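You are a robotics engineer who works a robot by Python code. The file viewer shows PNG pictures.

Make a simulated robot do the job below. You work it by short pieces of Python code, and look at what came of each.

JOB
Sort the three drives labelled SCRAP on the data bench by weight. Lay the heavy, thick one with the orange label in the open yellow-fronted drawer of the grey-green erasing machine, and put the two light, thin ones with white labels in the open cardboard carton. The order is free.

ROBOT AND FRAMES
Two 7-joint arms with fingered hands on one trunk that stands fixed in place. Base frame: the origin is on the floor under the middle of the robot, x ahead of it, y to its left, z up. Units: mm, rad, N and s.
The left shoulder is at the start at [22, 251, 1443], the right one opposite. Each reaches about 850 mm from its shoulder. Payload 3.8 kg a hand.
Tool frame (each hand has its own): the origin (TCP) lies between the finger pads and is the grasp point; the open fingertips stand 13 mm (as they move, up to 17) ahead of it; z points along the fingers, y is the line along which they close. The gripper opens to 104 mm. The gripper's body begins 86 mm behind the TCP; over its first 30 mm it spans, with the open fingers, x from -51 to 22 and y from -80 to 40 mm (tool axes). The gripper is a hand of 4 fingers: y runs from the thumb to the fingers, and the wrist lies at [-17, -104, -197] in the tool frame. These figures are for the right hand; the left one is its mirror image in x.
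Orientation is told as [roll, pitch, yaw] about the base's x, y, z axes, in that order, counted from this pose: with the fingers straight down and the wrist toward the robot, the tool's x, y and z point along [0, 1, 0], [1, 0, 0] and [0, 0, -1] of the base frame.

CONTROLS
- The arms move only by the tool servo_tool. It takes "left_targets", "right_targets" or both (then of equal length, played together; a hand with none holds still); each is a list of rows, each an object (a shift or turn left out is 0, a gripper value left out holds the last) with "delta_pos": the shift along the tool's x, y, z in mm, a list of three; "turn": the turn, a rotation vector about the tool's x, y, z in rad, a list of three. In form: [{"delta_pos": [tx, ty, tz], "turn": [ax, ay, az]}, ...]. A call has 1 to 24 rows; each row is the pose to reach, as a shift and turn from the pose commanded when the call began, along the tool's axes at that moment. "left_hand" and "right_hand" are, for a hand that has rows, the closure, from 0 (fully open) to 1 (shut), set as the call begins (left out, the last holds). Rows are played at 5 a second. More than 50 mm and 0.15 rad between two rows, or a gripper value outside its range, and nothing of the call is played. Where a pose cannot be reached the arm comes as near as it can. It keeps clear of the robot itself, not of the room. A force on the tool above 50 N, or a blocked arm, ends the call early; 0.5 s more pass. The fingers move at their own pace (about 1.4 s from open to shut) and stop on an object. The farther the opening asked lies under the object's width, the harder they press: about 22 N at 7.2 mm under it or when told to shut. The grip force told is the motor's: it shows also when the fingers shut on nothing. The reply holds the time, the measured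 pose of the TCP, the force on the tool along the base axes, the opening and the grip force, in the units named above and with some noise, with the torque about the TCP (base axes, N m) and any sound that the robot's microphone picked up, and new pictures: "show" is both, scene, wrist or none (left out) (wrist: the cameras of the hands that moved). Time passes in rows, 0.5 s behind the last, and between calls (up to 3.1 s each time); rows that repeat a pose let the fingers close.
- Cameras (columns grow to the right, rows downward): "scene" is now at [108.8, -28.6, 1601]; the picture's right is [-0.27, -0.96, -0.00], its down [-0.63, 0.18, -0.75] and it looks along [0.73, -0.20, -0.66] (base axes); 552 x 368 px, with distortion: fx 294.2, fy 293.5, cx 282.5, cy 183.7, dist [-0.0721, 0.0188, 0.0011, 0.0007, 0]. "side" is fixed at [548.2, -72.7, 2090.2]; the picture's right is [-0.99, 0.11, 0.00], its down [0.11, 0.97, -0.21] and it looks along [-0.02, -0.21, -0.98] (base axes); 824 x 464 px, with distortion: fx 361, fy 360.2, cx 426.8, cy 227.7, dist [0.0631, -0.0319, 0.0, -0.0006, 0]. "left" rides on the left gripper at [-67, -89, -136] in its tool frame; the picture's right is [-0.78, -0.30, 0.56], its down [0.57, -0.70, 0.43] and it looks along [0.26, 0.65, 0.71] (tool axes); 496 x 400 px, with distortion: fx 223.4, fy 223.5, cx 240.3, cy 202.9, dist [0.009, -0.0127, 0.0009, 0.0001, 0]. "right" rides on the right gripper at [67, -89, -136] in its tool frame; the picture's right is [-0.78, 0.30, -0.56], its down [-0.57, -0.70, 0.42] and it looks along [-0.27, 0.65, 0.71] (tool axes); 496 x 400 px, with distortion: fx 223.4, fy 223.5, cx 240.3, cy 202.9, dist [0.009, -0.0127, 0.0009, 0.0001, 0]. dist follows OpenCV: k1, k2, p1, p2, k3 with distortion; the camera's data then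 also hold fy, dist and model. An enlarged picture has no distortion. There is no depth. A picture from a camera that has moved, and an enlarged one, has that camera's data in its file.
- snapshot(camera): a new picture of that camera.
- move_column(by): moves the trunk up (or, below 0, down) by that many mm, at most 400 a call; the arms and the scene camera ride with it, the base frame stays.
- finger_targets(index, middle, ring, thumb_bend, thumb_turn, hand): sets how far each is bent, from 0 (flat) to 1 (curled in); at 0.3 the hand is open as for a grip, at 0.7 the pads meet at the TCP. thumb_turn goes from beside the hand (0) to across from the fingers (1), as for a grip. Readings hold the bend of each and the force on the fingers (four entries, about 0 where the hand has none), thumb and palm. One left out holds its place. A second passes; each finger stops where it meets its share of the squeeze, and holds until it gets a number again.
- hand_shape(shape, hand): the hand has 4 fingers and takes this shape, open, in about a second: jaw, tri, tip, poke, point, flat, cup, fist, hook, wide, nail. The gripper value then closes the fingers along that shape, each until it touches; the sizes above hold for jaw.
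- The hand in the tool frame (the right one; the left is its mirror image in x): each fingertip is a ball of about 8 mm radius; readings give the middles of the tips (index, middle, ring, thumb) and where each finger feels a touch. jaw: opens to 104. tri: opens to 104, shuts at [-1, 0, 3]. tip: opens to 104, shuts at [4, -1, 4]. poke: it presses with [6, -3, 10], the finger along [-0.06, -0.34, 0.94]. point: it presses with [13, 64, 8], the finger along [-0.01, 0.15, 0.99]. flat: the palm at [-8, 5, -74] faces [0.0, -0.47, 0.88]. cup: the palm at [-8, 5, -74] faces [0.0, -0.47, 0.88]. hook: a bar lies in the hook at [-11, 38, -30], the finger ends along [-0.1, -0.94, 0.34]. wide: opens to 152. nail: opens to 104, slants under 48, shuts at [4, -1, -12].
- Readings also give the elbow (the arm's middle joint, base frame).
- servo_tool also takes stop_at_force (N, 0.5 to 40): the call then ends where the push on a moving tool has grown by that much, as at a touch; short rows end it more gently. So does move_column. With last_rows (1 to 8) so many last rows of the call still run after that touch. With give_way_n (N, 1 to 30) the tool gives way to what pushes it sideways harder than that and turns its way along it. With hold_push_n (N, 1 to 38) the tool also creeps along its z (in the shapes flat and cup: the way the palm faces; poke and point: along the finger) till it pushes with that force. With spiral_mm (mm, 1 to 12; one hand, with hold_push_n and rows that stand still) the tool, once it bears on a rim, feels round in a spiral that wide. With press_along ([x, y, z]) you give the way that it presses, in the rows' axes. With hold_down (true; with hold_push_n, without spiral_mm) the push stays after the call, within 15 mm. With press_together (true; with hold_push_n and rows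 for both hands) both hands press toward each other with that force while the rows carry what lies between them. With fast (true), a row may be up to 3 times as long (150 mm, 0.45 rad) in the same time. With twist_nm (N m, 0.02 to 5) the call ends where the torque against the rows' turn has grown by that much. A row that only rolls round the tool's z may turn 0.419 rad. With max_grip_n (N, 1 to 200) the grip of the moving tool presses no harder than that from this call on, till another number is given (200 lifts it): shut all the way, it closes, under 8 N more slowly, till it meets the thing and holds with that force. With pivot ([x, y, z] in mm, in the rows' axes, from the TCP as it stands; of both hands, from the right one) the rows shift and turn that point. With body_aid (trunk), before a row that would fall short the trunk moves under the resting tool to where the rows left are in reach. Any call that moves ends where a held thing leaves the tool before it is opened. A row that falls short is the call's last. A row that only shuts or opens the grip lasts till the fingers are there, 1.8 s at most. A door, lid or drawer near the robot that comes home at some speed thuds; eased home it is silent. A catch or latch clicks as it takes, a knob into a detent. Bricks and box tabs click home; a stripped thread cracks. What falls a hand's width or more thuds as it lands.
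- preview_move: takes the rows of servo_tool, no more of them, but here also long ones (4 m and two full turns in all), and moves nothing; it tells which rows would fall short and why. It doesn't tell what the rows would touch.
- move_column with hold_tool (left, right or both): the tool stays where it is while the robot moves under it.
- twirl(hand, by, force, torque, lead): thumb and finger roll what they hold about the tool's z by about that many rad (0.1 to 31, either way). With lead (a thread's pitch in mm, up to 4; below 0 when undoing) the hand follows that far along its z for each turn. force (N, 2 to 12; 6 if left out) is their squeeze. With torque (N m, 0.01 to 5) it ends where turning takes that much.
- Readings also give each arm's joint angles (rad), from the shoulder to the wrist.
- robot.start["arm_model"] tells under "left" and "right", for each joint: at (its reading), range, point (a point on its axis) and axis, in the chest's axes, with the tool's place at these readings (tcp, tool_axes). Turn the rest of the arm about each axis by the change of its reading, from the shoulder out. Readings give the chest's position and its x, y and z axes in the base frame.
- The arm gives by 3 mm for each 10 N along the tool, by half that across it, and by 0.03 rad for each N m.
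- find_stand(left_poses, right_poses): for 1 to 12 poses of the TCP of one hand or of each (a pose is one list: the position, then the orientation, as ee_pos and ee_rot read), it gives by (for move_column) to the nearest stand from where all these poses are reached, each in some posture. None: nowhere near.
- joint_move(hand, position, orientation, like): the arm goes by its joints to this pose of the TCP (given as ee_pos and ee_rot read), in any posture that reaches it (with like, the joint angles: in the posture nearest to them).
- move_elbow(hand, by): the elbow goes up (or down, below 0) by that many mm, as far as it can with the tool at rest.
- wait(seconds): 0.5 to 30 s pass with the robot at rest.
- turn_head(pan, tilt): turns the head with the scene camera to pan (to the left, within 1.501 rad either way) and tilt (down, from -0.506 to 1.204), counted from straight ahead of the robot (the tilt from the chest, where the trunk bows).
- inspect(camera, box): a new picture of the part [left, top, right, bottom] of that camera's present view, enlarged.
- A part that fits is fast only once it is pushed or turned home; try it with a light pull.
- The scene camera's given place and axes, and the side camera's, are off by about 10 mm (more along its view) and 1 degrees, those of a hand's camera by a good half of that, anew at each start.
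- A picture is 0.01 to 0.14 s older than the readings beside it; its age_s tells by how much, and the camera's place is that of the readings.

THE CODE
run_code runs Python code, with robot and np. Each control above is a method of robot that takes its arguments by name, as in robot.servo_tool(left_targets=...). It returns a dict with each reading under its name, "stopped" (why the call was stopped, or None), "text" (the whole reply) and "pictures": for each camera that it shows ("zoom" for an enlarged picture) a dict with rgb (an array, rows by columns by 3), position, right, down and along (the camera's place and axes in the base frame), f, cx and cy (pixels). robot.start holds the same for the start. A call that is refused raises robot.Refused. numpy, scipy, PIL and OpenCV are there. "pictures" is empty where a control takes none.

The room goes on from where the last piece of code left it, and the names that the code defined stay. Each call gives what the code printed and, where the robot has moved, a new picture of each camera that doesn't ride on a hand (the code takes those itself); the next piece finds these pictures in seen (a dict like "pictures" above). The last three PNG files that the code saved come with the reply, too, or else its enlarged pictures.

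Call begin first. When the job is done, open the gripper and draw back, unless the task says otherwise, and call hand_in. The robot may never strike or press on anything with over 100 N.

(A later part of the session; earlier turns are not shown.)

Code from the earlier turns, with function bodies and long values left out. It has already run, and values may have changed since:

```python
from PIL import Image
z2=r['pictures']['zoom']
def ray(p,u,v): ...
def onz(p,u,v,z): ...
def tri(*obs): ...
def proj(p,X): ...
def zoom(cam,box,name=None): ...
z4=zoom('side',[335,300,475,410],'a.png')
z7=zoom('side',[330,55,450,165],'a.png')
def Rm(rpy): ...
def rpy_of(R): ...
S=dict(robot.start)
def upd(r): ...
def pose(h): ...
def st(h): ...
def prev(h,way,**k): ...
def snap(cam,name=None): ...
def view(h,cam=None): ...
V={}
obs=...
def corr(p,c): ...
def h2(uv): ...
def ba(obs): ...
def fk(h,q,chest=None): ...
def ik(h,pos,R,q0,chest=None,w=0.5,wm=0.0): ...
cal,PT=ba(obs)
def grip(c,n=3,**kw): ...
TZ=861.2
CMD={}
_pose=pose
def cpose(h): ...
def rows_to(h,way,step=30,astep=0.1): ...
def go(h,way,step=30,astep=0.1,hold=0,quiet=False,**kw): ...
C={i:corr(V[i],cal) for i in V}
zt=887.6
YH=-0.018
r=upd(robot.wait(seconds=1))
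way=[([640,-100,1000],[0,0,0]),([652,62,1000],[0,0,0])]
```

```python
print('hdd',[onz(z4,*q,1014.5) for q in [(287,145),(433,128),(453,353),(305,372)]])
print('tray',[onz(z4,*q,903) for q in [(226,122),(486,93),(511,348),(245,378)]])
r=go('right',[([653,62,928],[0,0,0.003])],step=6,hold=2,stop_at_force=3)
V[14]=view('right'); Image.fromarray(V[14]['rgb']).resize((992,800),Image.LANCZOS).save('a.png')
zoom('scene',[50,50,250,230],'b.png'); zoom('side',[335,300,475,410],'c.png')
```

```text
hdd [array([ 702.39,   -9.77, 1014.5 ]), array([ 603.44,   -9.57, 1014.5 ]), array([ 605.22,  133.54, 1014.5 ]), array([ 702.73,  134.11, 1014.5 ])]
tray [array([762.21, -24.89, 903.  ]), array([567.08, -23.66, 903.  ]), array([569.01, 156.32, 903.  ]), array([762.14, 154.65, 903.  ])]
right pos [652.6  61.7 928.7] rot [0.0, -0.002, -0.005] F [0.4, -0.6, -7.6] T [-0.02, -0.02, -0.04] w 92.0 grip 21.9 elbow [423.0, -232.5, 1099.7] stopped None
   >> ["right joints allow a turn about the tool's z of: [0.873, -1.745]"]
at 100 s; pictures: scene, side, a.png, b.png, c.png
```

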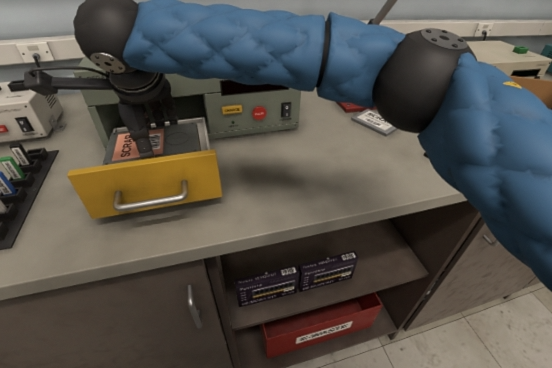

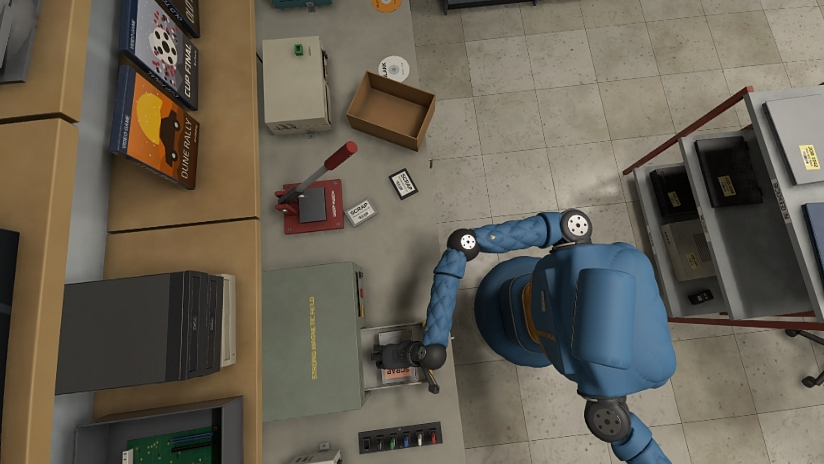

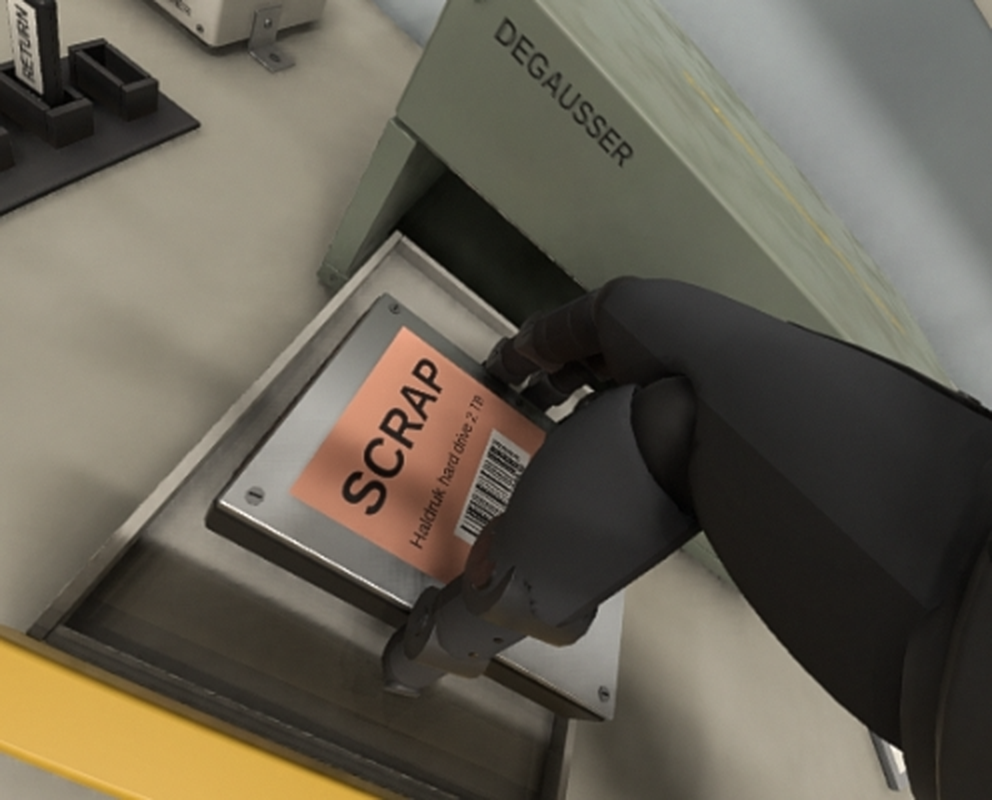

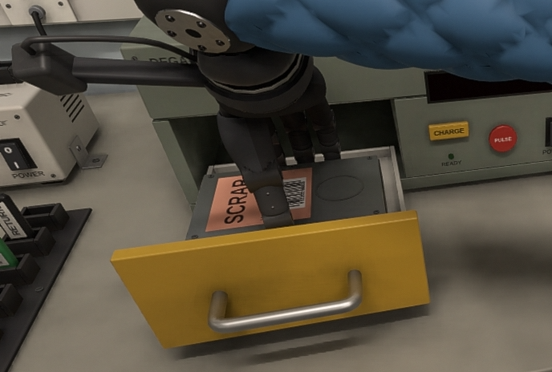

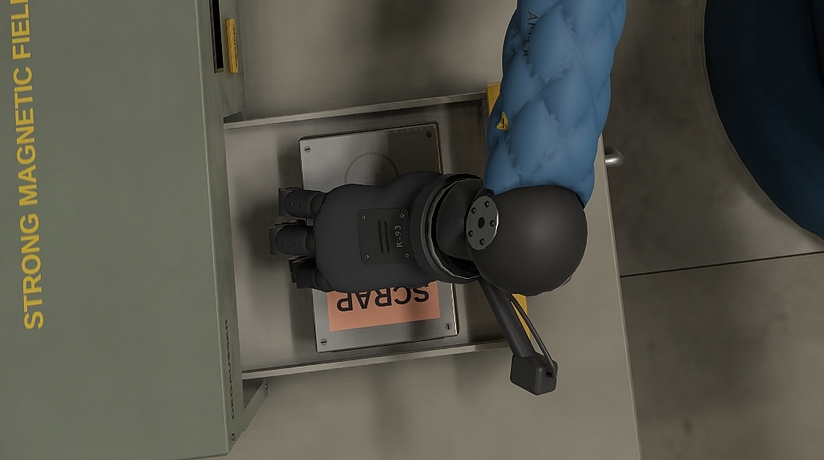

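```python
r=go('right',[([655,63,915],[0,0,0.003]),([655,63,880],[0,0,0.003])],step=2.2,stop_at_force=4.5)
r=upd(robot.wait(seconds=1)); st('right'); print(S['right_mean force'],S['right_finger forces'])
V[15]=view('right'); Image.fromarray(V[15]['rgb']).resize((992,800),Image.LANCZOS).save('a.png')
zoom('side',[335,300,475,410],'c.png')
```

```text
right pos [654.8  62.9 909.3] rot [0.0, -0.002, -0.003] F [1.0, 0.6, -3.5] T [0.02, 0.04, -0.03] w 92.0 grip 21.8 elbow [423.2, -228.4, 1089.7] stopped stopped in row 12 (right hand): the force on the tool changed by as much as was asked; the commanded pose now lies on the row's line, as far along as the tool got
   >> ["right joints allow a turn about the tool's z of: [0.873, -1.571]", "stopped in row 12 (right hand): the force on the tool changed by as much as was asked; the commanded pose now lies on the row's line, as far along as the tool got"]
right pos [654.7  62.8 909.4] rot [0.0, -0.002, -0.005] F [0.4, 0.8, -3.8] T [0.0, 0.04, -0.06] w 92.0 grip 21.8 elbow [423.2, -228.4, 1089.7] stopped None
[0.16, 0.83, -3.63] [10.9, 6.6, 3.4, 0.1, 20.2, 0.0]
at 104 s; pictures: scene, side, a.png, c.png
```

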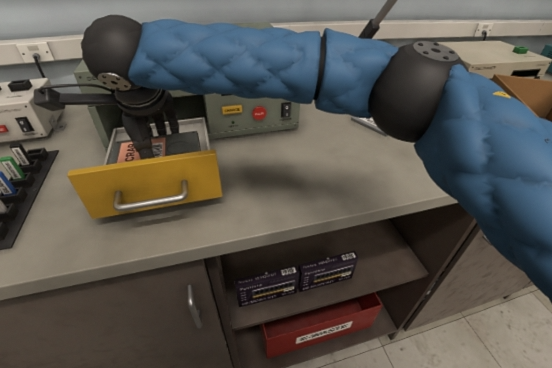

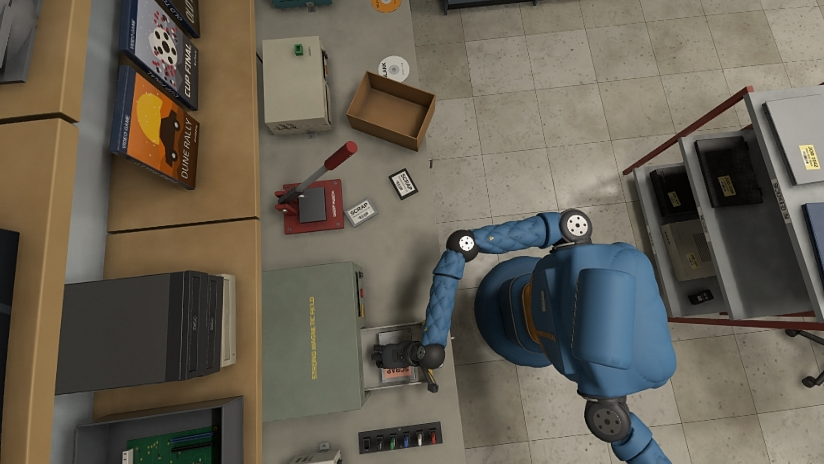

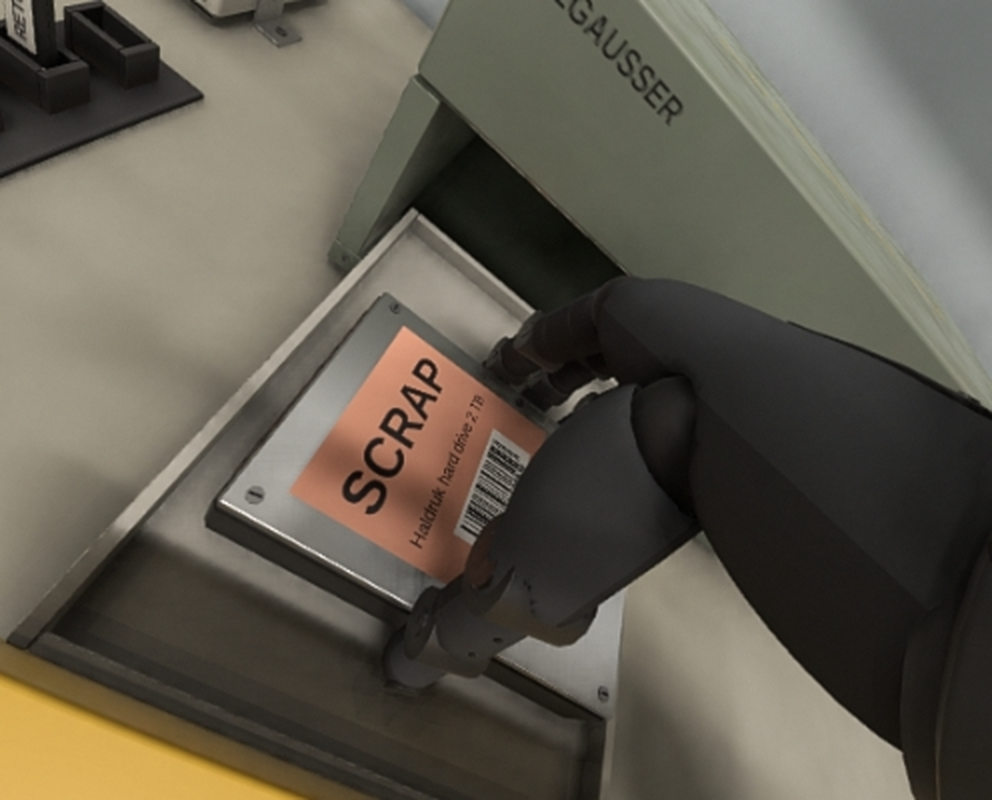

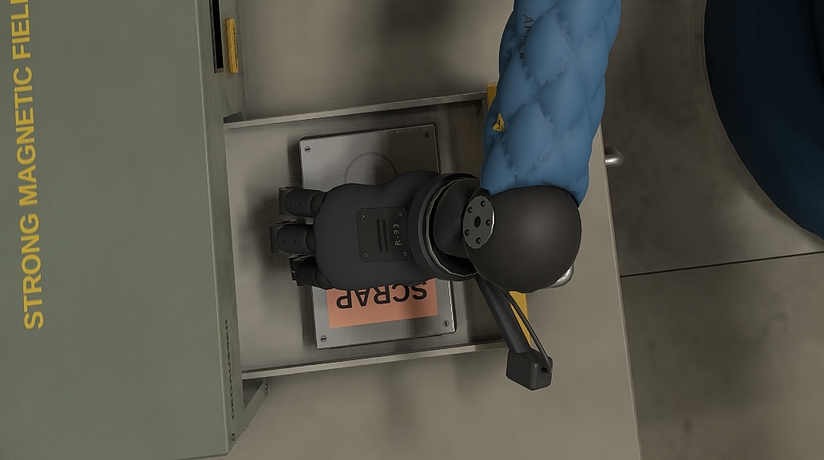

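```python
r=upd(robot.servo_tool(right_targets=[{'delta_pos':[0,0,0.6]},{'delta_pos':[0,0,1.2]}]+[{'delta_pos':[0,0,1.2]}]*3)); st('right'); print(S['right_mean force'])
C[15]=corr(V[15],cal)
for z in (885,890,895,903): print(z,onz(C[15],*h2((418,238)),z),onz(C[15],*h2((415,210)),z))
print(S['right_fingertips'],S.get('right_touch'))
```

```text
right pos [654.7  62.9 909.2] rot [0.0, -0.002, -0.005] F [0.0, -1.4, -1.8] T [0.03, 0.02, -0.03] w 91.9 grip 21.8 elbow [423.6, -222.6, 1090.4] stopped None
[-0.25, -0.28, -2.11]
885 [791.52 142.17 885.  ] [811.12 153.62 885.  ]
890 [784.62 141.75 890.  ] [803.61 152.85 890.  ]
895 [777.71 141.33 895.  ] [796.1  152.08 895.  ]
903 [766.66 140.66 903.  ] [784.08 150.84 903.  ]
[[12.7, 57.1, 3.5], [-11.3, 56.0, 3.8], [-35.0, 57.0, 0.1], [0.0, -58.0, 2.1]] [[11.7, 50.7, -7.1], [-10.9, 50.3, 4.4], [-34.5, 50.9, 0.2], [1.0, -51.2, -7.3]]
at 105 s; pictures: scene, side
```

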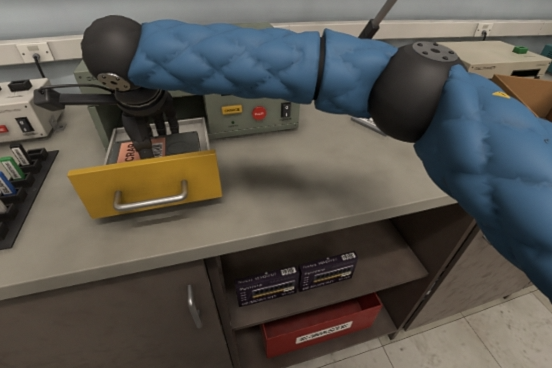

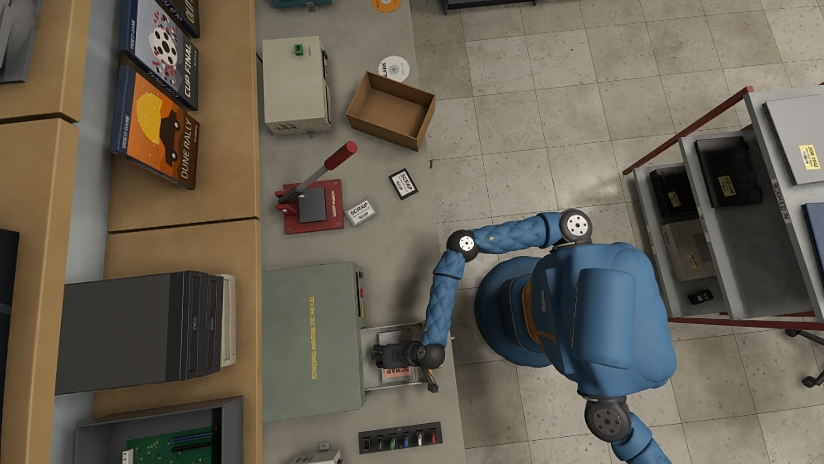

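```python
r=upd(robot.servo_tool(right_targets=[{'delta_pos':[0,0,0.7]}]*3)); print(S['right_mean force'])
grip(0.2,n=6); st('right')
p,_=pose('right')
r=go('right',[([p[0],p[1],960],None),([p[0]-5,p[1],1030],None)],step=8,stop_at_force=5)
V[16]=view('right'); Image.fromarray(V[16]['rgb']).resize((992,800),Image.LANCZOS).save('a.png')
```

```text
[1.1, 0.53, 0.31]
0.2 w 118.4 f 0.0 [[13.4, 66.8, -0.9], [-11.6, 68.1, -0.6], [-35.7, 68.1, -5.5], [0.2, -69.7, -4.5]] [0.0, 0.0, 0.0, 0.0, 0.0, 0.0] None
right pos [654.4  62.7 909.2] rot [0.0, -0.002, -0.005] F [-0.6, -0.9, 0.4] T [0.0, 0.01, 0.01] w 118.4 grip 0.0 elbow [424.3, -230.3, 1089.5] stopped None
right pos [ 648.1   61.1 1028. ] rot [0.0, -0.002, -0.005] F [0.8, 0.1, 0.0] T [0.03, 0.01, 0.02] w 118.4 grip 0.0 elbow [410.5, -214.1, 1146.4] stopped None
   >> ["right joints allow a turn about the tool's z of: [0.698, -1.396]"]
at 115 s; pictures: scene, side, a.png
```

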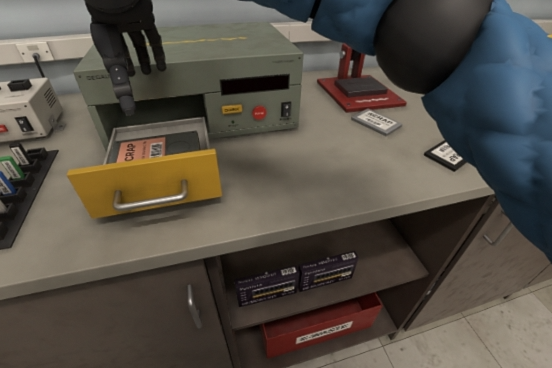

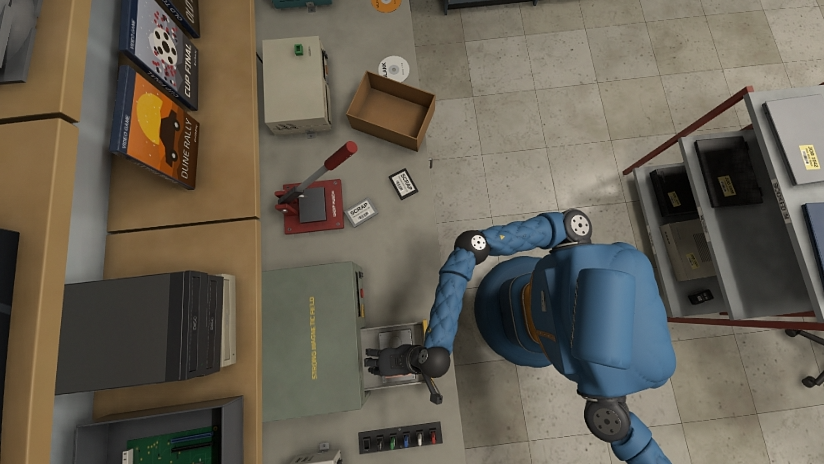

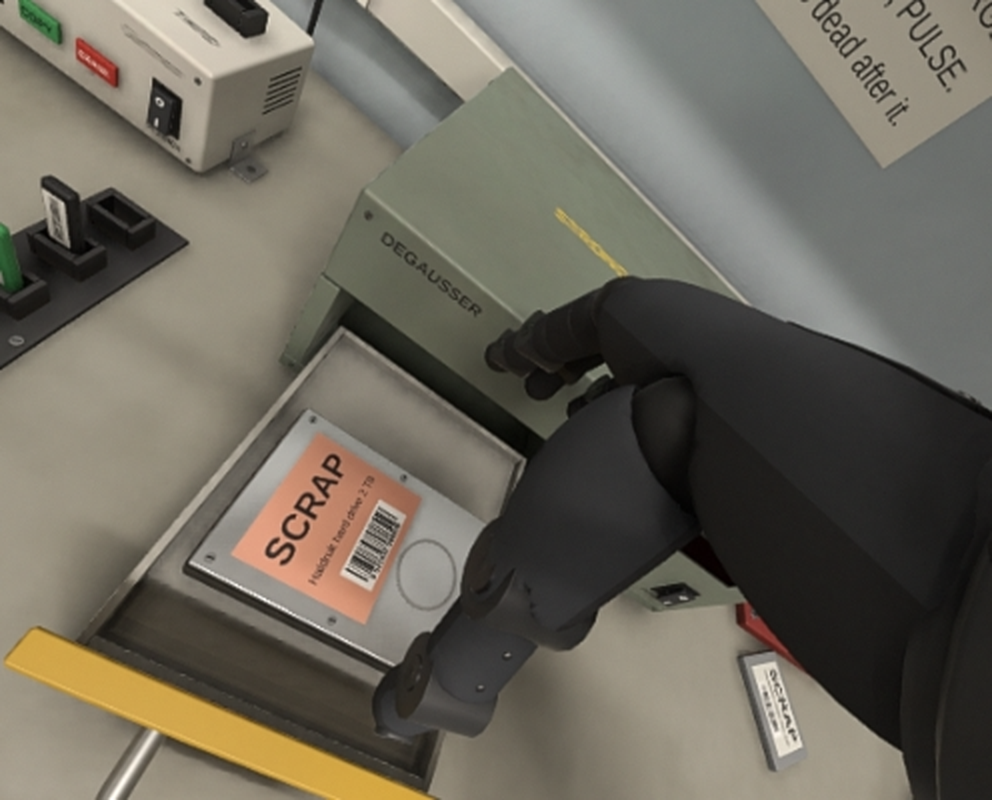

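```python
go('right',[([620,-120,1030],[0,0,0]),([570,-330,1010],[0,0,0])],step=25)
r=upd(robot.hand_shape(shape='tri',hand='right')); print(S['right_width'],S['right_fingertips'])
go('right',[([560,-470,960],[0,0,0.1])],hold=2); V[17]=view('right')
go('right',[([520,-540,1000],[0,0,0.38])],hold=2); V[18]=view('right')
go('right',[([640,-450,980],[0,0,-0.3])],hold=2); V[19]=view('right')
for i,n in zip((17,18,19),'abc'): Image.fromarray(V[i]['rgb']).resize((992,800),Image.LANCZOS).save(n+'.png')
```

```text
right pos [ 573.3 -331.6 1007.1] rot [0.002, 0.003, 0.006] F [-0.6, 0.1, 1.3] T [-0.03, 0.02, 0.0] w 118.4 grip 0.0 elbow [259.5, -530.5, 1088.6] stopped None
   >> ["right joints allow a turn about the tool's z of: [2.443, -2.094]"]
101.0 [[11.7, 57.9, 1.8], [-11.7, 60.0, 4.0], [-29.6, -6.6, -49.3], [-0.2, -59.2, 0.5]]
right pos [ 562.4 -472.2  957.6] rot [0.005, 0.001, 0.099] F [-0.6, 0.0, 0.4] T [-0.04, 0.03, -0.01] w 100.9 grip 0.0 elbow [181.3, -565.0, 1058.1] stopped None
   >> ["right joints allow a turn about the tool's z of: [2.793, -1.745]"]
right pos [ 522.9 -541.7  995.7] rot [0.002, -0.007, 0.386] F [-0.3, -0.1, 0.6] T [-0.03, -0.01, -0.01] w 100.9 grip 0.0 elbow [161.5, -567.8, 1059.3] stopped None
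   >> ["right joints allow a turn about the tool's z of: [2.793, -1.047]"]
right pos [ 640.8 -450.3  977.2] rot [0.008, 0.0, -0.299] F [0.5, -0.5, 0.2] T [-0.01, 0.0, 0.01] w 100.9 grip 0.1 elbow [266.0, -527.4, 1077.1] stopped None
   >> ["right joints allow a turn about the tool's z of: [1.92, -1.571]"]
at 125 s; pictures: scene, side, a.png, b.png, c.png
```

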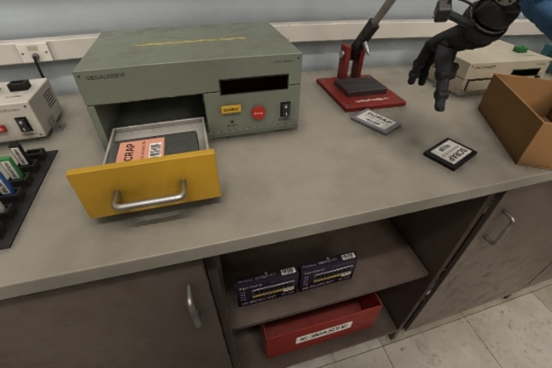

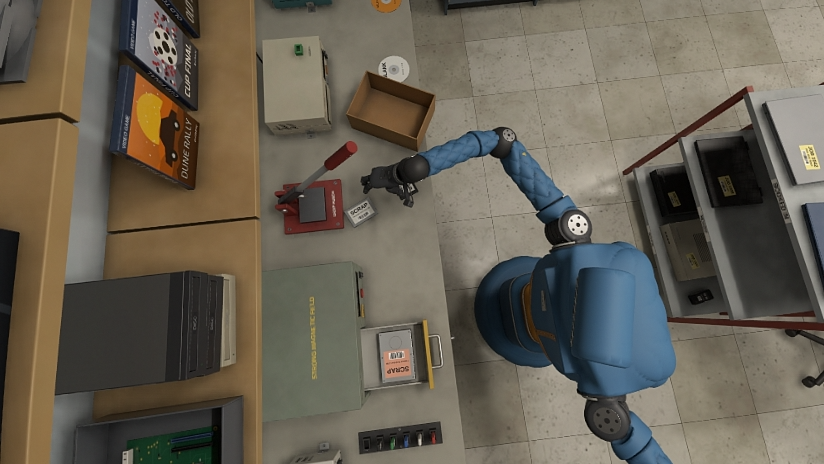

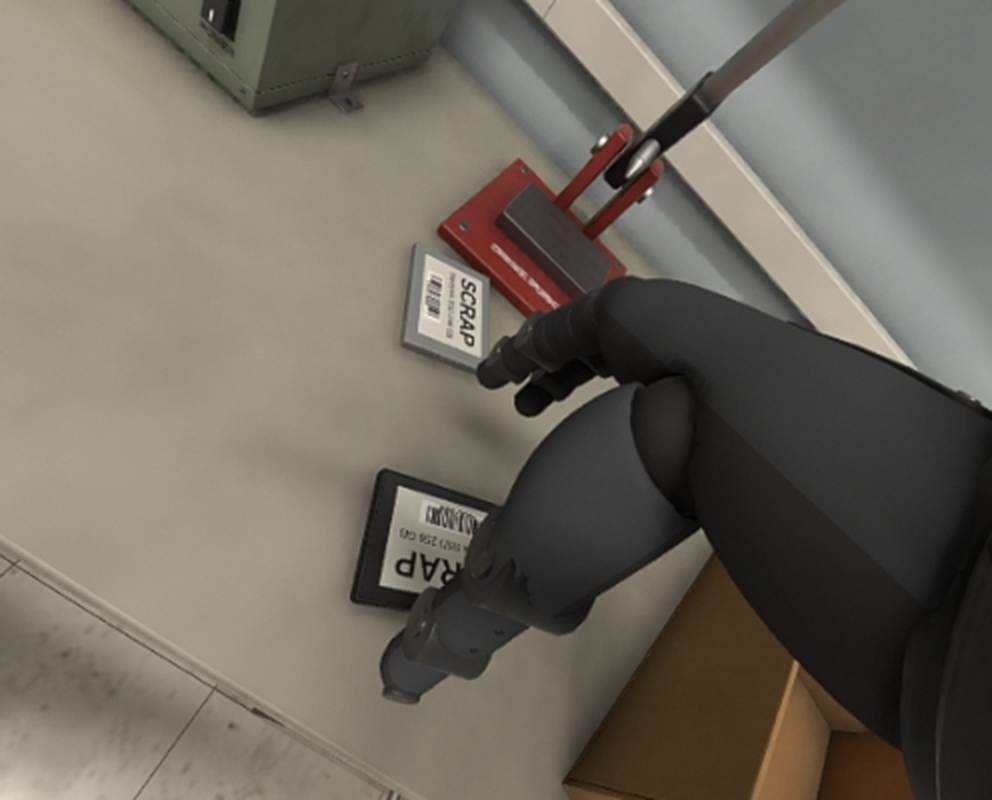

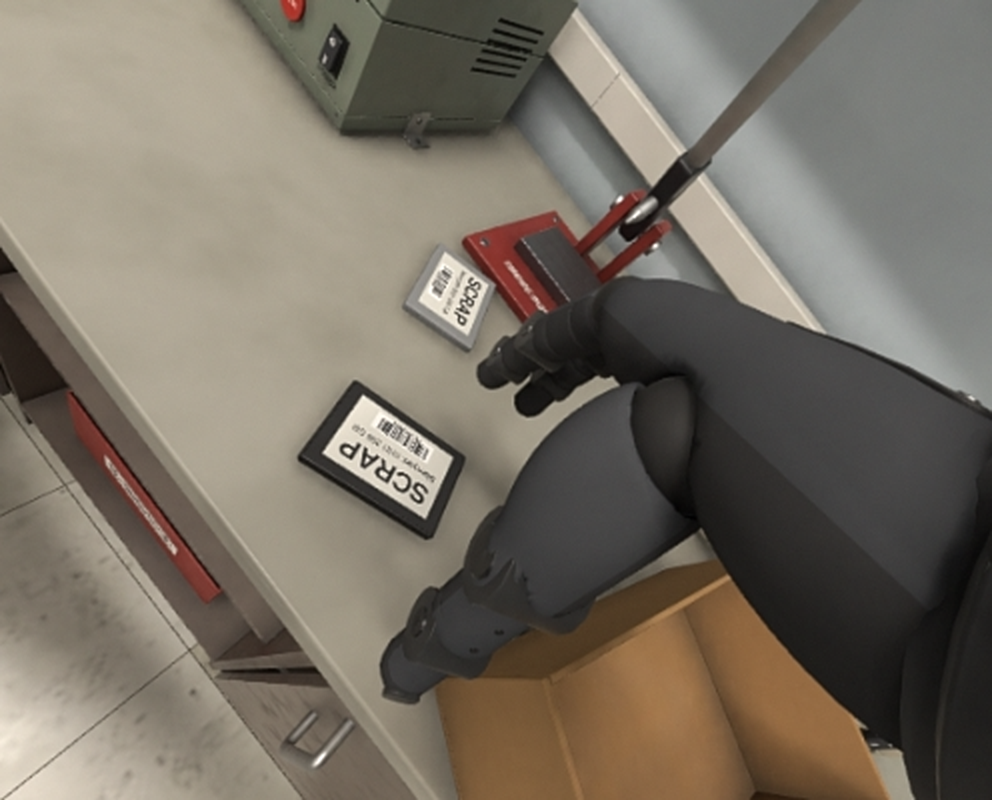

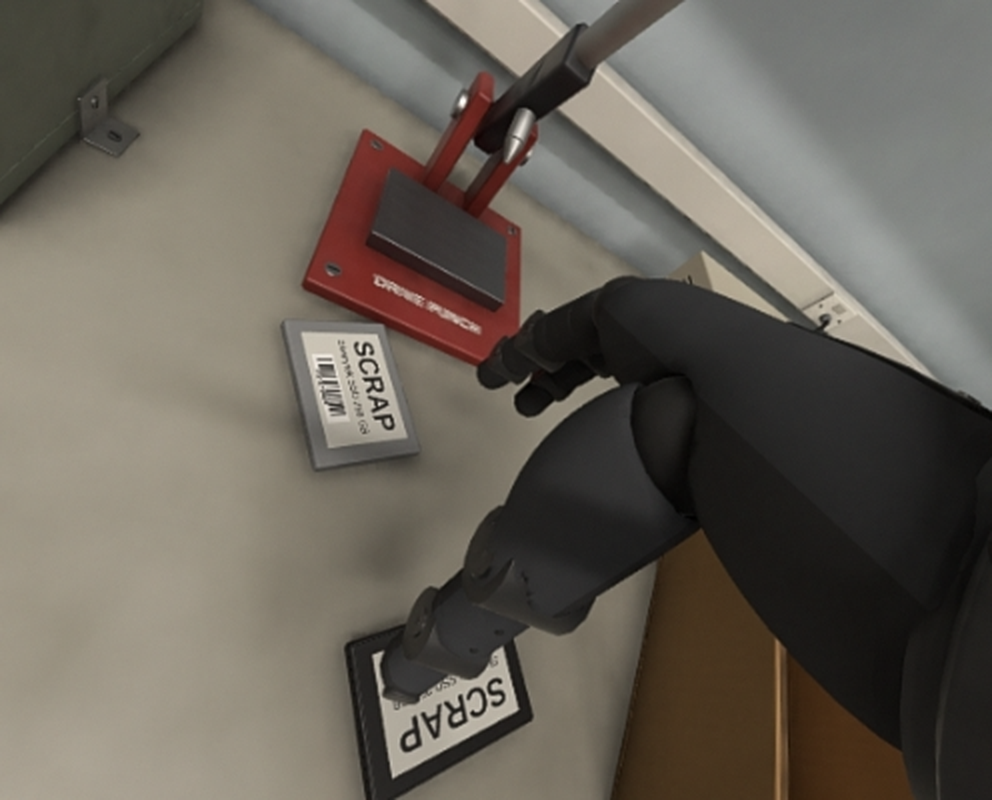

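```python
obs['J'].update({17:(463,226),18:(485,241),19:(333,269)})
obs.update({'b1':{17:(398,486),18:(363,395),19:(372,654),2:(574,649),9:(524,642)},
'b2':{17:(379,586),18:(322,455),19:(392,780),2:(581,736),9:(511,733)},
'b3':{18:(426,520),19:(520,710),2:(655,729),9:(603,751)},
'g1':{17:(426,255),18:(445,254),19:(300,332)},
'g2':{17:(415,330),18:(417,302),19:(328,447)},
'g3':{17:(481,358),18:(467,335),19:(407,437)},
'g4':{17:(488,283),18:(490,286),19:(379,334)},
'J2':{17:(523,169),18:(555,218),19:(376,145)},
'brk':{17:(347,103),18:(418,141),19:(115,135)}})
del obs['b1'][9]
cal,PT=ba(obs)
C={i:corr(V[i],cal) for i in V}
for z in (868,871):
    print(z,'black',np.array([onz(C[18],*h2(q),z) for q in [(357,381),(299,457),(431,536),(465,457)]]))
    print(z,'grey',np.array([onz(C[19],*h2(q),z) for q in [(286,321),(316,468),(419,451),(385,323)]]))
```

```text
rms before 0.729004051080788 after 0.5398009889109319 cal [-3.11  0.66 -0.83] [ 1.39 -4.29 -0.55]
A [ 623.64 -211.97  886.3 ] [ 623.86 -216.15  887.9 ]
B [ 624.25 -277.52  886.22] [ 623.4  -281.56  888.52]
C [ 624.89 -344.91  885.49] [ 623.36 -347.83  889.33]
D [ 535.28 -212.15  886.3 ] [ 534.98 -216.47  888.66]
E [ 534.09 -277.66  888.97] [ 535.06 -281.78  890.06]
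F [ 530.77 -342.09  895.82] [ 533.29 -346.63  893.45]
G [ 749.91 -215.48 1021.78] [ 748.96 -219.21 1022.93]
H [748.97 -79.29 902.43] [748.97 -83.75 902.96]
I [ 745.87 -134.22  917.85] [ 745.55 -138.33  918.42]
J [ 817.21 -379.69  877.35] [ 816.99 -383.73  879.03]
K [1017.96 -223.46 1032.01] [1012.41 -227.59 1033.45]
d1 [748.28 -62.64 993.68] [748.75 -66.3  993.34]
d2 [ 750.21 -197.02  962.16] [ 749.09 -201.09  963.64]
trayBL [781.3  153.99 905.15] [782.65 149.84 904.79]
trayBR [786.31 -24.52 900.3 ] [785.81 -28.67 902.57]
mscrewL [ 748.59  167.1  1023.14] [ 748.88  163.44 1023.17]
frontTR_in [561.73 -28.58 964.79] [563.03 -32.53 965.82]
frontTR_out [551.6  -29.18 964.51] [552.76 -33.14 965.65]
frontTL_in [562.67 160.05 966.89] [563.4  156.41 966.4 ]
frontTL_out [553.03 160.34 965.6 ] [553.72 156.54 965.29]
usbplate [792.98 275.38 870.14] [793.35 271.35 869.31]
sign [1101.17 -146.58 1175.5 ] [1101.28 -148.94 1176.33]
mtopBL [1013.96  173.05 1034.72] [1012.66  169.15 1035.02]
openTL [747.32 162.18 973.11] [748.24 158.46 972.93]
b1 [ 590.77 -457.82  870.14] [ 590.95 -461.38  871.92]
b2 [ 541.53 -477.78  868.08] [ 541.75 -480.93  871.18]
b3 [ 570.66 -551.8   868.  ] [ 571.   -554.87  871.15]
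g1 [ 765.64 -374.76  867.39] [ 763.78 -378.86  869.67]
g2 [ 694.33 -408.71  867.15] [ 692.97 -413.16  869.54]
g3 [ 716.19 -456.39  869.66] [ 715.05 -460.09  872.22]
g4 [ 787.33 -424.24  871.89] [ 786.68 -427.39  872.48]
J2 [ 979.1  -379.17  880.46] [ 976.22 -383.16  882.15]
brk [ 854.5  -236.08  864.88] [ 852.27 -241.22  866.25]
868 black [[ 595.74 -450.3   868.  ]
 [ 530.16 -475.14  868.  ]
 [ 568.13 -565.14  868.  ]
 [ 631.55 -540.56  868.  ]]
868 grey [[ 768.12 -368.61  868.  ]
 [ 679.33 -410.67  868.  ]
 [ 710.28 -471.48  868.  ]
 [ 801.65 -429.97  868.  ]]
871 black [[ 593.7  -451.05  871.  ]
 [ 528.86 -475.61  871.  ]
 [ 566.41 -564.59  871.  ]
 [ 629.1  -540.29  871.  ]]
871 grey [[ 765.8  -368.56  871.  ]
 [ 678.08 -410.11  871.  ]
 [ 708.66 -470.19  871.  ]
 [ 798.92 -429.18  871.  ]]
at 125 s; pictures: none, as the robot has not moved
```

```python
print('side-cam black',np.mean([onz(z2,*q,870) for q in [(406,88),(462,59),(503,134),(448,163)]],0),'grey',np.mean([onz(z2,*q,870) for q in [(261,203),(339,153),(373,205),(294,254)]],0))
print('carton bottom side',[onz(z7,*q,TZ) for q in [(251,305),(527,402)]])
print('NL bottom hand',onz(C[18],*h2((437,680)),TZ),onz(C[17],*h2((563,783)),TZ),onz(C[1],*h2((607,673)),TZ))
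print('NL rim',tri((C[1],*h2((696,673))),(z7,526,348)))
print('FL rim',tri((C[17],*h2((797,660))),(C[19],*h2((779,641))),(z7,229,246)))
print('bench edge',onz(C[18],*h2((10,240)),TZ),onz(C[18],*h2((330,665)),TZ),onz(C[7],*h2((10,710)),TZ))
for nm,poses in [('s2',[[581,-508,876,0,0,0.378]]),('s1',[[740,-420,876,0,0,-1.12],[740,-420,930,0,0,-1.12]]),('s1long',[[740,-420,876,0,0,0.45]]),
  ('carton',[[595,-770,1000,0,0,-0.47],[595,-770,880,0,0,-0.47]]),('carton far',[[640,-790,1000,0,0,-0.47],[640,-790,880,0,0,-0.47]])]:
    print(nm,robot.find_stand(right_poses=poses)['text'])
for c in (0.15,0.3,0.4): grip(c)
```

```text
side-cam black [ 583.08 -500.97  870.  ] grey [ 738.79 -414.65  870.  ]
carton bottom side [array([ 749.23, -738.45,  861.2 ]), array([ 519.73, -620.89,  861.2 ])]
NL bottom hand [ 517.78 -629.66  861.2 ] [ 517.92 -628.62  861.2 ] [ 520.26 -633.43  861.2 ]
NL rim (array([ 516.83, -620.11,  967.32]), [1.4, 1.4])
FL rim (array([ 681.63, -778.56,  911.25]), [20.5, 55.1, 74.7])
bench edge [ 479.19 -293.57  861.2 ] [ 478.7  -577.22  861.2 ] [482.33 162.28 861.2 ]
s2 by: 0.0
s1 by: -100.0
s1long by: -100.0
carton by: None
carton far by: None
0.15 w 86.2 f 0.0 [[12.1, 52.1, 4.4], [-11.4, 52.3, 3.9], [-30.6, -6.6, -53.9], [1.0, -53.1, 3.0]] [0.0, 0.1, 0.0, 0.0, 0.0, 0.1] None
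0.3 w 71.9 f 0.0 [[10.4, 43.6, 4.1], [-11.0, 44.6, 3.9], [-30.6, -6.6, -53.9], [-0.4, -45.2, 2.6]] [0.0, 0.0, 0.0, 0.0, 0.0, 0.0] None
0.4 w 62.8 f 0.1 [[9.5, 39.1, 4.4], [-10.4, 38.9, 3.7], [-30.6, -6.6, -53.9], [-0.5, -39.8, 2.8]] [0.1, 0.0, 0.0, 0.0, 0.0, 0.1] None
at 129 s; pictures: scene, side
```

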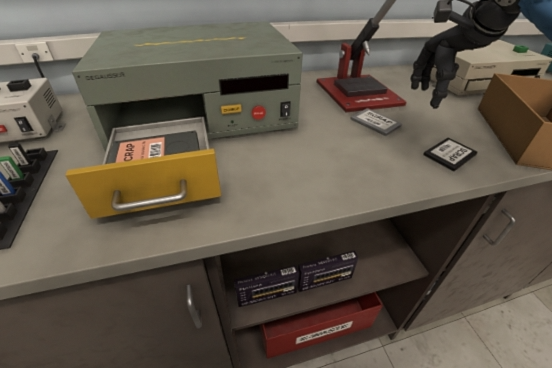

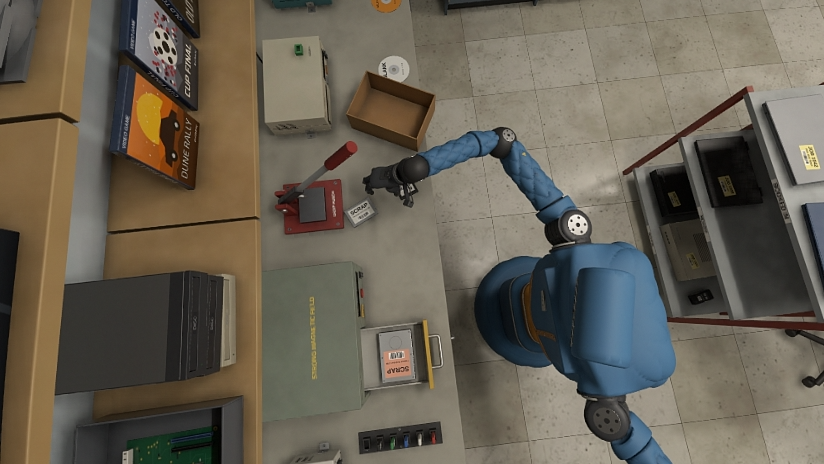

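```python
def meas(h,n=1):
    return _pose(h)
def settle(h,pos,rpy,**kw):
    # correct by the measured error
    go(h,[(pos,rpy)],hold=1,quiet=True,**kw)
    p,R=_pose(h); CMD[h]=(p,R)
    return go(h,[(pos,rpy)],hold=2)
YB=0.378; PB=np.array([581,-508.]); 
go('right',[([590,-490,960],[0,0,0.1]),([*PB,930],[0,-0.015,YB])],step=20,right_hand=0.06,hold=1)
CMD.pop('right')
go('right',[([*PB,895],[0,-0.015,YB])],step=8,hold=2,stop_at_force=4)
V[20]=view('right'); Image.fromarray(V[20]['rgb']).resize((992,800),Image.LANCZOS).save('a.png')
zoom('scene',[390,90,520,200],'b.png')
C[20]=corr(V[20],cal); print(S['right_fingertips'])
for n in ('b1','b2','b3'): print(n,proj(C[20],PT[n]-[0,0,1.3])*2+0.5)
```

```text
right pos [ 584.2 -508.7  926.7] rot [0.003, -0.021, 0.384] F [-0.2, -0.5, -0.9] T [0.0, 0.01, 0.03] w 93.5 grip 0.1 elbow [196.3, -560.2, 1051.3] stopped None
   >> ["right joints allow a turn about the tool's z of: [3.142, -1.222]"]
right pos [ 580.7 -507.4  894.1] rot [0.003, -0.013, 0.376] F [-0.1, -0.4, 0.0] T [-0.04, 0.02, -0.01] w 93.5 grip 0.0 elbow [189.2, -565.9, 1041.5] stopped None
   >> ["right joints allow a turn about the tool's z of: [3.142, -1.222]"]
[[11.9, 56.2, 3.8], [-10.4, 56.0, 3.8], [-30.6, -6.6, -53.9], [0.5, -56.5, 2.2]]
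b1 [394.59 411.58]
b2 [332.63 516.09]
b3 [500.88 615.41]
at 133 s; pictures: scene, side, a.png, b.png
```

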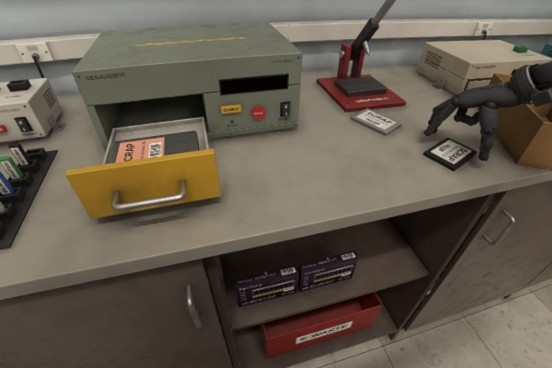

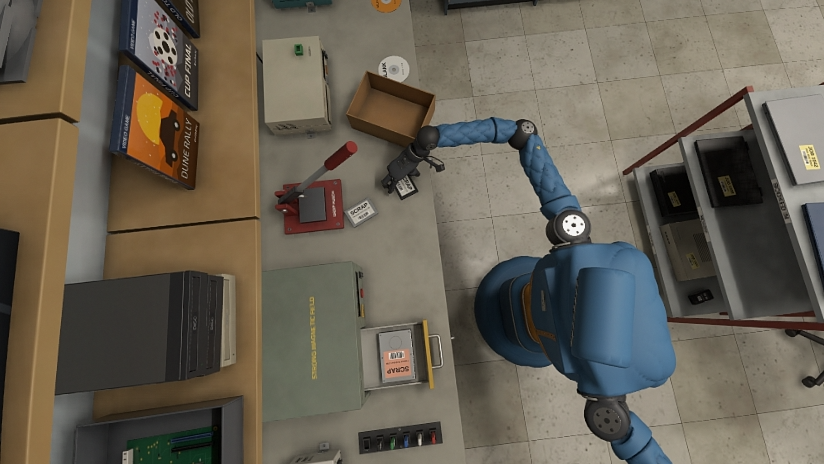

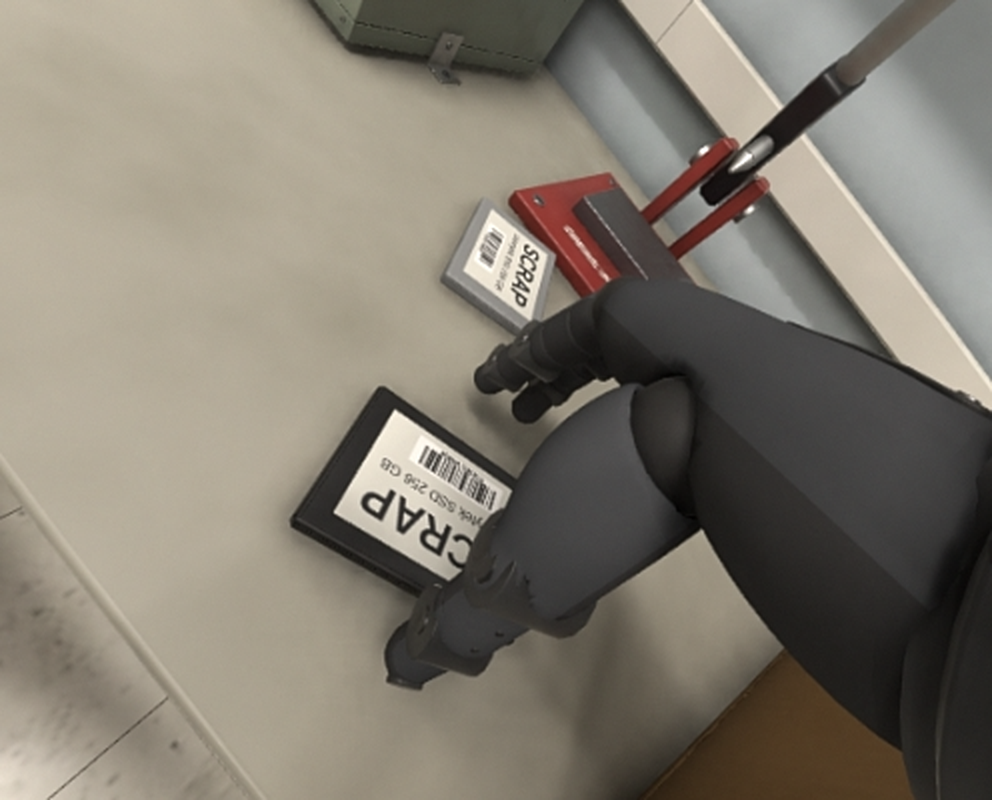

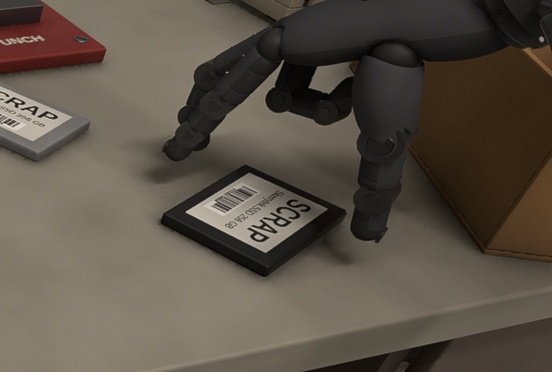

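```python
r=go('right',[([*PB,880],[0,-0.015,YB])],step=7,hold=1,right_hand=0.16,stop_at_force=3)
r=go('right',[([*PB,868],[0,-0.015,YB])],step=1,stop_at_force=2.5)
print(S['right_fingertips'],S['right_finger forces'])
r=grip(1.0,n=8,max_grip_n=12); st('right'); print(S.get('right_touch'))
zoom('scene',[400,110,510,190],'b.png')
```

```text
right pos [ 581.2 -508.2  879.4] rot [0.003, -0.013, 0.376] F [0.3, -0.2, 0.6] T [0.0, 0.02, -0.01] w 87.9 grip 0.1 elbow [189.4, -561.9, 1039.1] stopped None
   >> ["right joints allow a turn about the tool's z of: [3.316, -1.396]"]
right pos [ 582.7 -507.6  872.3] rot [0.001, -0.015, 0.376] F [-0.7, 0.3, 1.2] T [-0.03, -0.11, -0.03] w 87.8 grip 0.0 elbow [187.8, -565.9, 1039.2] stopped stopped in row 11 (right hand): the force on the tool changed by as much as was asked; the commanded pose now lies on the row's line, as far along as the tool got
   >> ["right joints allow a turn about the tool's z of: [3.316, -1.396]", "stopped in row 11 (right hand): the force on the tool changed by as much as was asked; the commanded pose now lies on the row's line, as far along as the tool got"]
[[11.7, 51.3, 4.1], [-10.6, 52.0, 3.8], [-30.6, -6.6, -53.9], [0.6, -52.3, 2.5]] [0.1, 1.6, 0.1, 0.0, 0.0, 0.0]
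1.0 w 64.4 f 11.8 [[9.4, 40.1, 3.6], [-11.1, 40.1, 4.1], [-30.1, -7.0, -62.4], [-0.4, -41.2, 2.8]] [4.8, 5.6, 0.0, 0.1, 14.1, 0.1] None
right pos [ 581.4 -508.1  873. ] rot [0.002, -0.006, 0.377] F [-1.2, -0.7, 2.6] T [-0.06, 0.18, 0.02] w 64.4 grip 11.8 elbow [186.9, -564.6, 1040.0] stopped None
[[11.0, 34.3, 3.8], [-10.8, 35.2, 3.2], None, [0.6, -38.3, 5.0]]
at 139 s; pictures: scene, side, b.png
```

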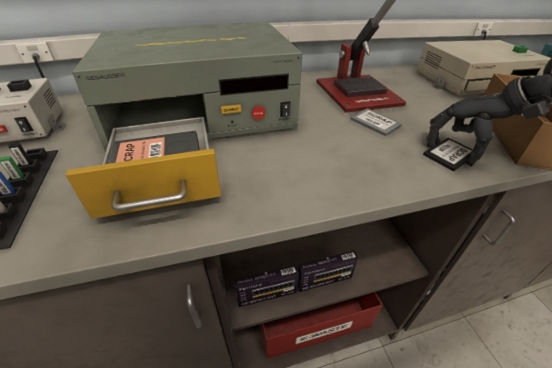

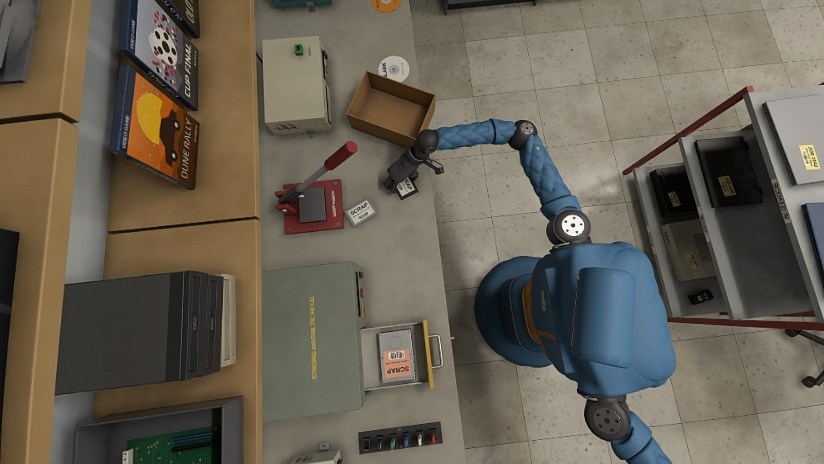

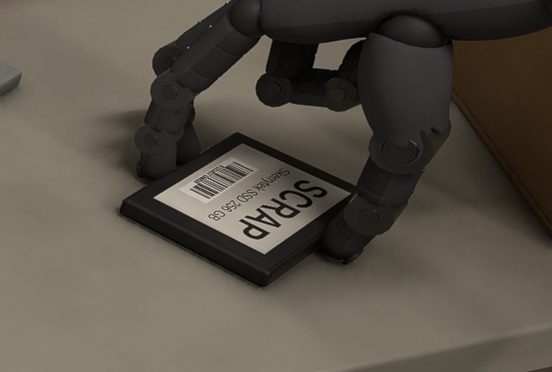

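```python
r=go('right',[([*PB,893],[0,-0.01,YB])],step=3,hold=3)
r=upd(robot.wait(seconds=1.5)); st('right'); print(S['right_mean force'],S['right_finger forces'],S['right_fingertips'],S.get('right_touch'))
V[21]=view('right'); Image.fromarray(V[21]['rgb']).resize((992,800),Image.LANCZOS).save('a.png')
zoom('scene',[400,100,510,180],'b.png')
# plan over the carton
YC=-0.465; PC=np.array([588.,-750.])
for tilt in (0,-0.15,-0.25):
    print(tilt); prev('right',[([570,-520,1000],[0,0,0.2]),([560,-600,1010],[0,tilt,-0.1]),([*PC,1010],[0,tilt,YC]),([*PC,940],[0,tilt/3,YC]),([*PC,880],[0,0,YC])])
```

```text
right pos [ 581.8 -507.3  892.2] rot [0.0, -0.013, 0.377] F [-0.2, -0.1, -2.3] T [0.03, 0.0, 0.03] w 64.3 grip 11.9 elbow [190.2, -565.8, 1041.1] stopped None
   >> ["right joints allow a turn about the tool's z of: [3.142, -1.396]"]
right pos [ 581.8 -507.2  892. ] rot [0.0, -0.013, 0.377] F [-0.6, -0.1, -0.6] T [0.02, 0.01, 0.01] w 64.3 grip 11.8 elbow [190.2, -565.8, 1041.1] stopped None
[0.0, 0.1, -0.73] [5.3, 6.2, 0.1, 0.1, 11.5, 0.0] [[11.1, 41.1, 4.4], [-10.5, 40.3, 3.9], [-30.8, -5.5, -63.7], [-0.4, -41.2, 2.8]] [[11.2, 35.1, 4.6], [-11.3, 35.3, 3.5], None, [-0.3, -34.4, 3.1]]
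0
every row is in reach
right fingertips at the last pose, as now bent (base frame): [[629.0, -758.0, 875.0], [619.0, -778.0, 875.0], [569.0, -774.0, 943.0], [551.0, -731.0, 876.0]]
-0.15
every row is in reach
right fingertips at the last pose, as now bent (base frame): [[629.0, -758.0, 875.0], [619.0, -778.0, 875.0], [569.0, -774.0, 943.0], [551.0, -731.0, 876.0]]
-0.25
every row is in reach
right fingertips at the last pose, as now bent (base frame): [[629.0, -758.0, 875.0], [619.0, -778.0, 875.0], [569.0, -774.0, 943.0], [551.0, -731.0, 876.0]]
at 143 s; pictures: scene, side, a.png, b.png
```

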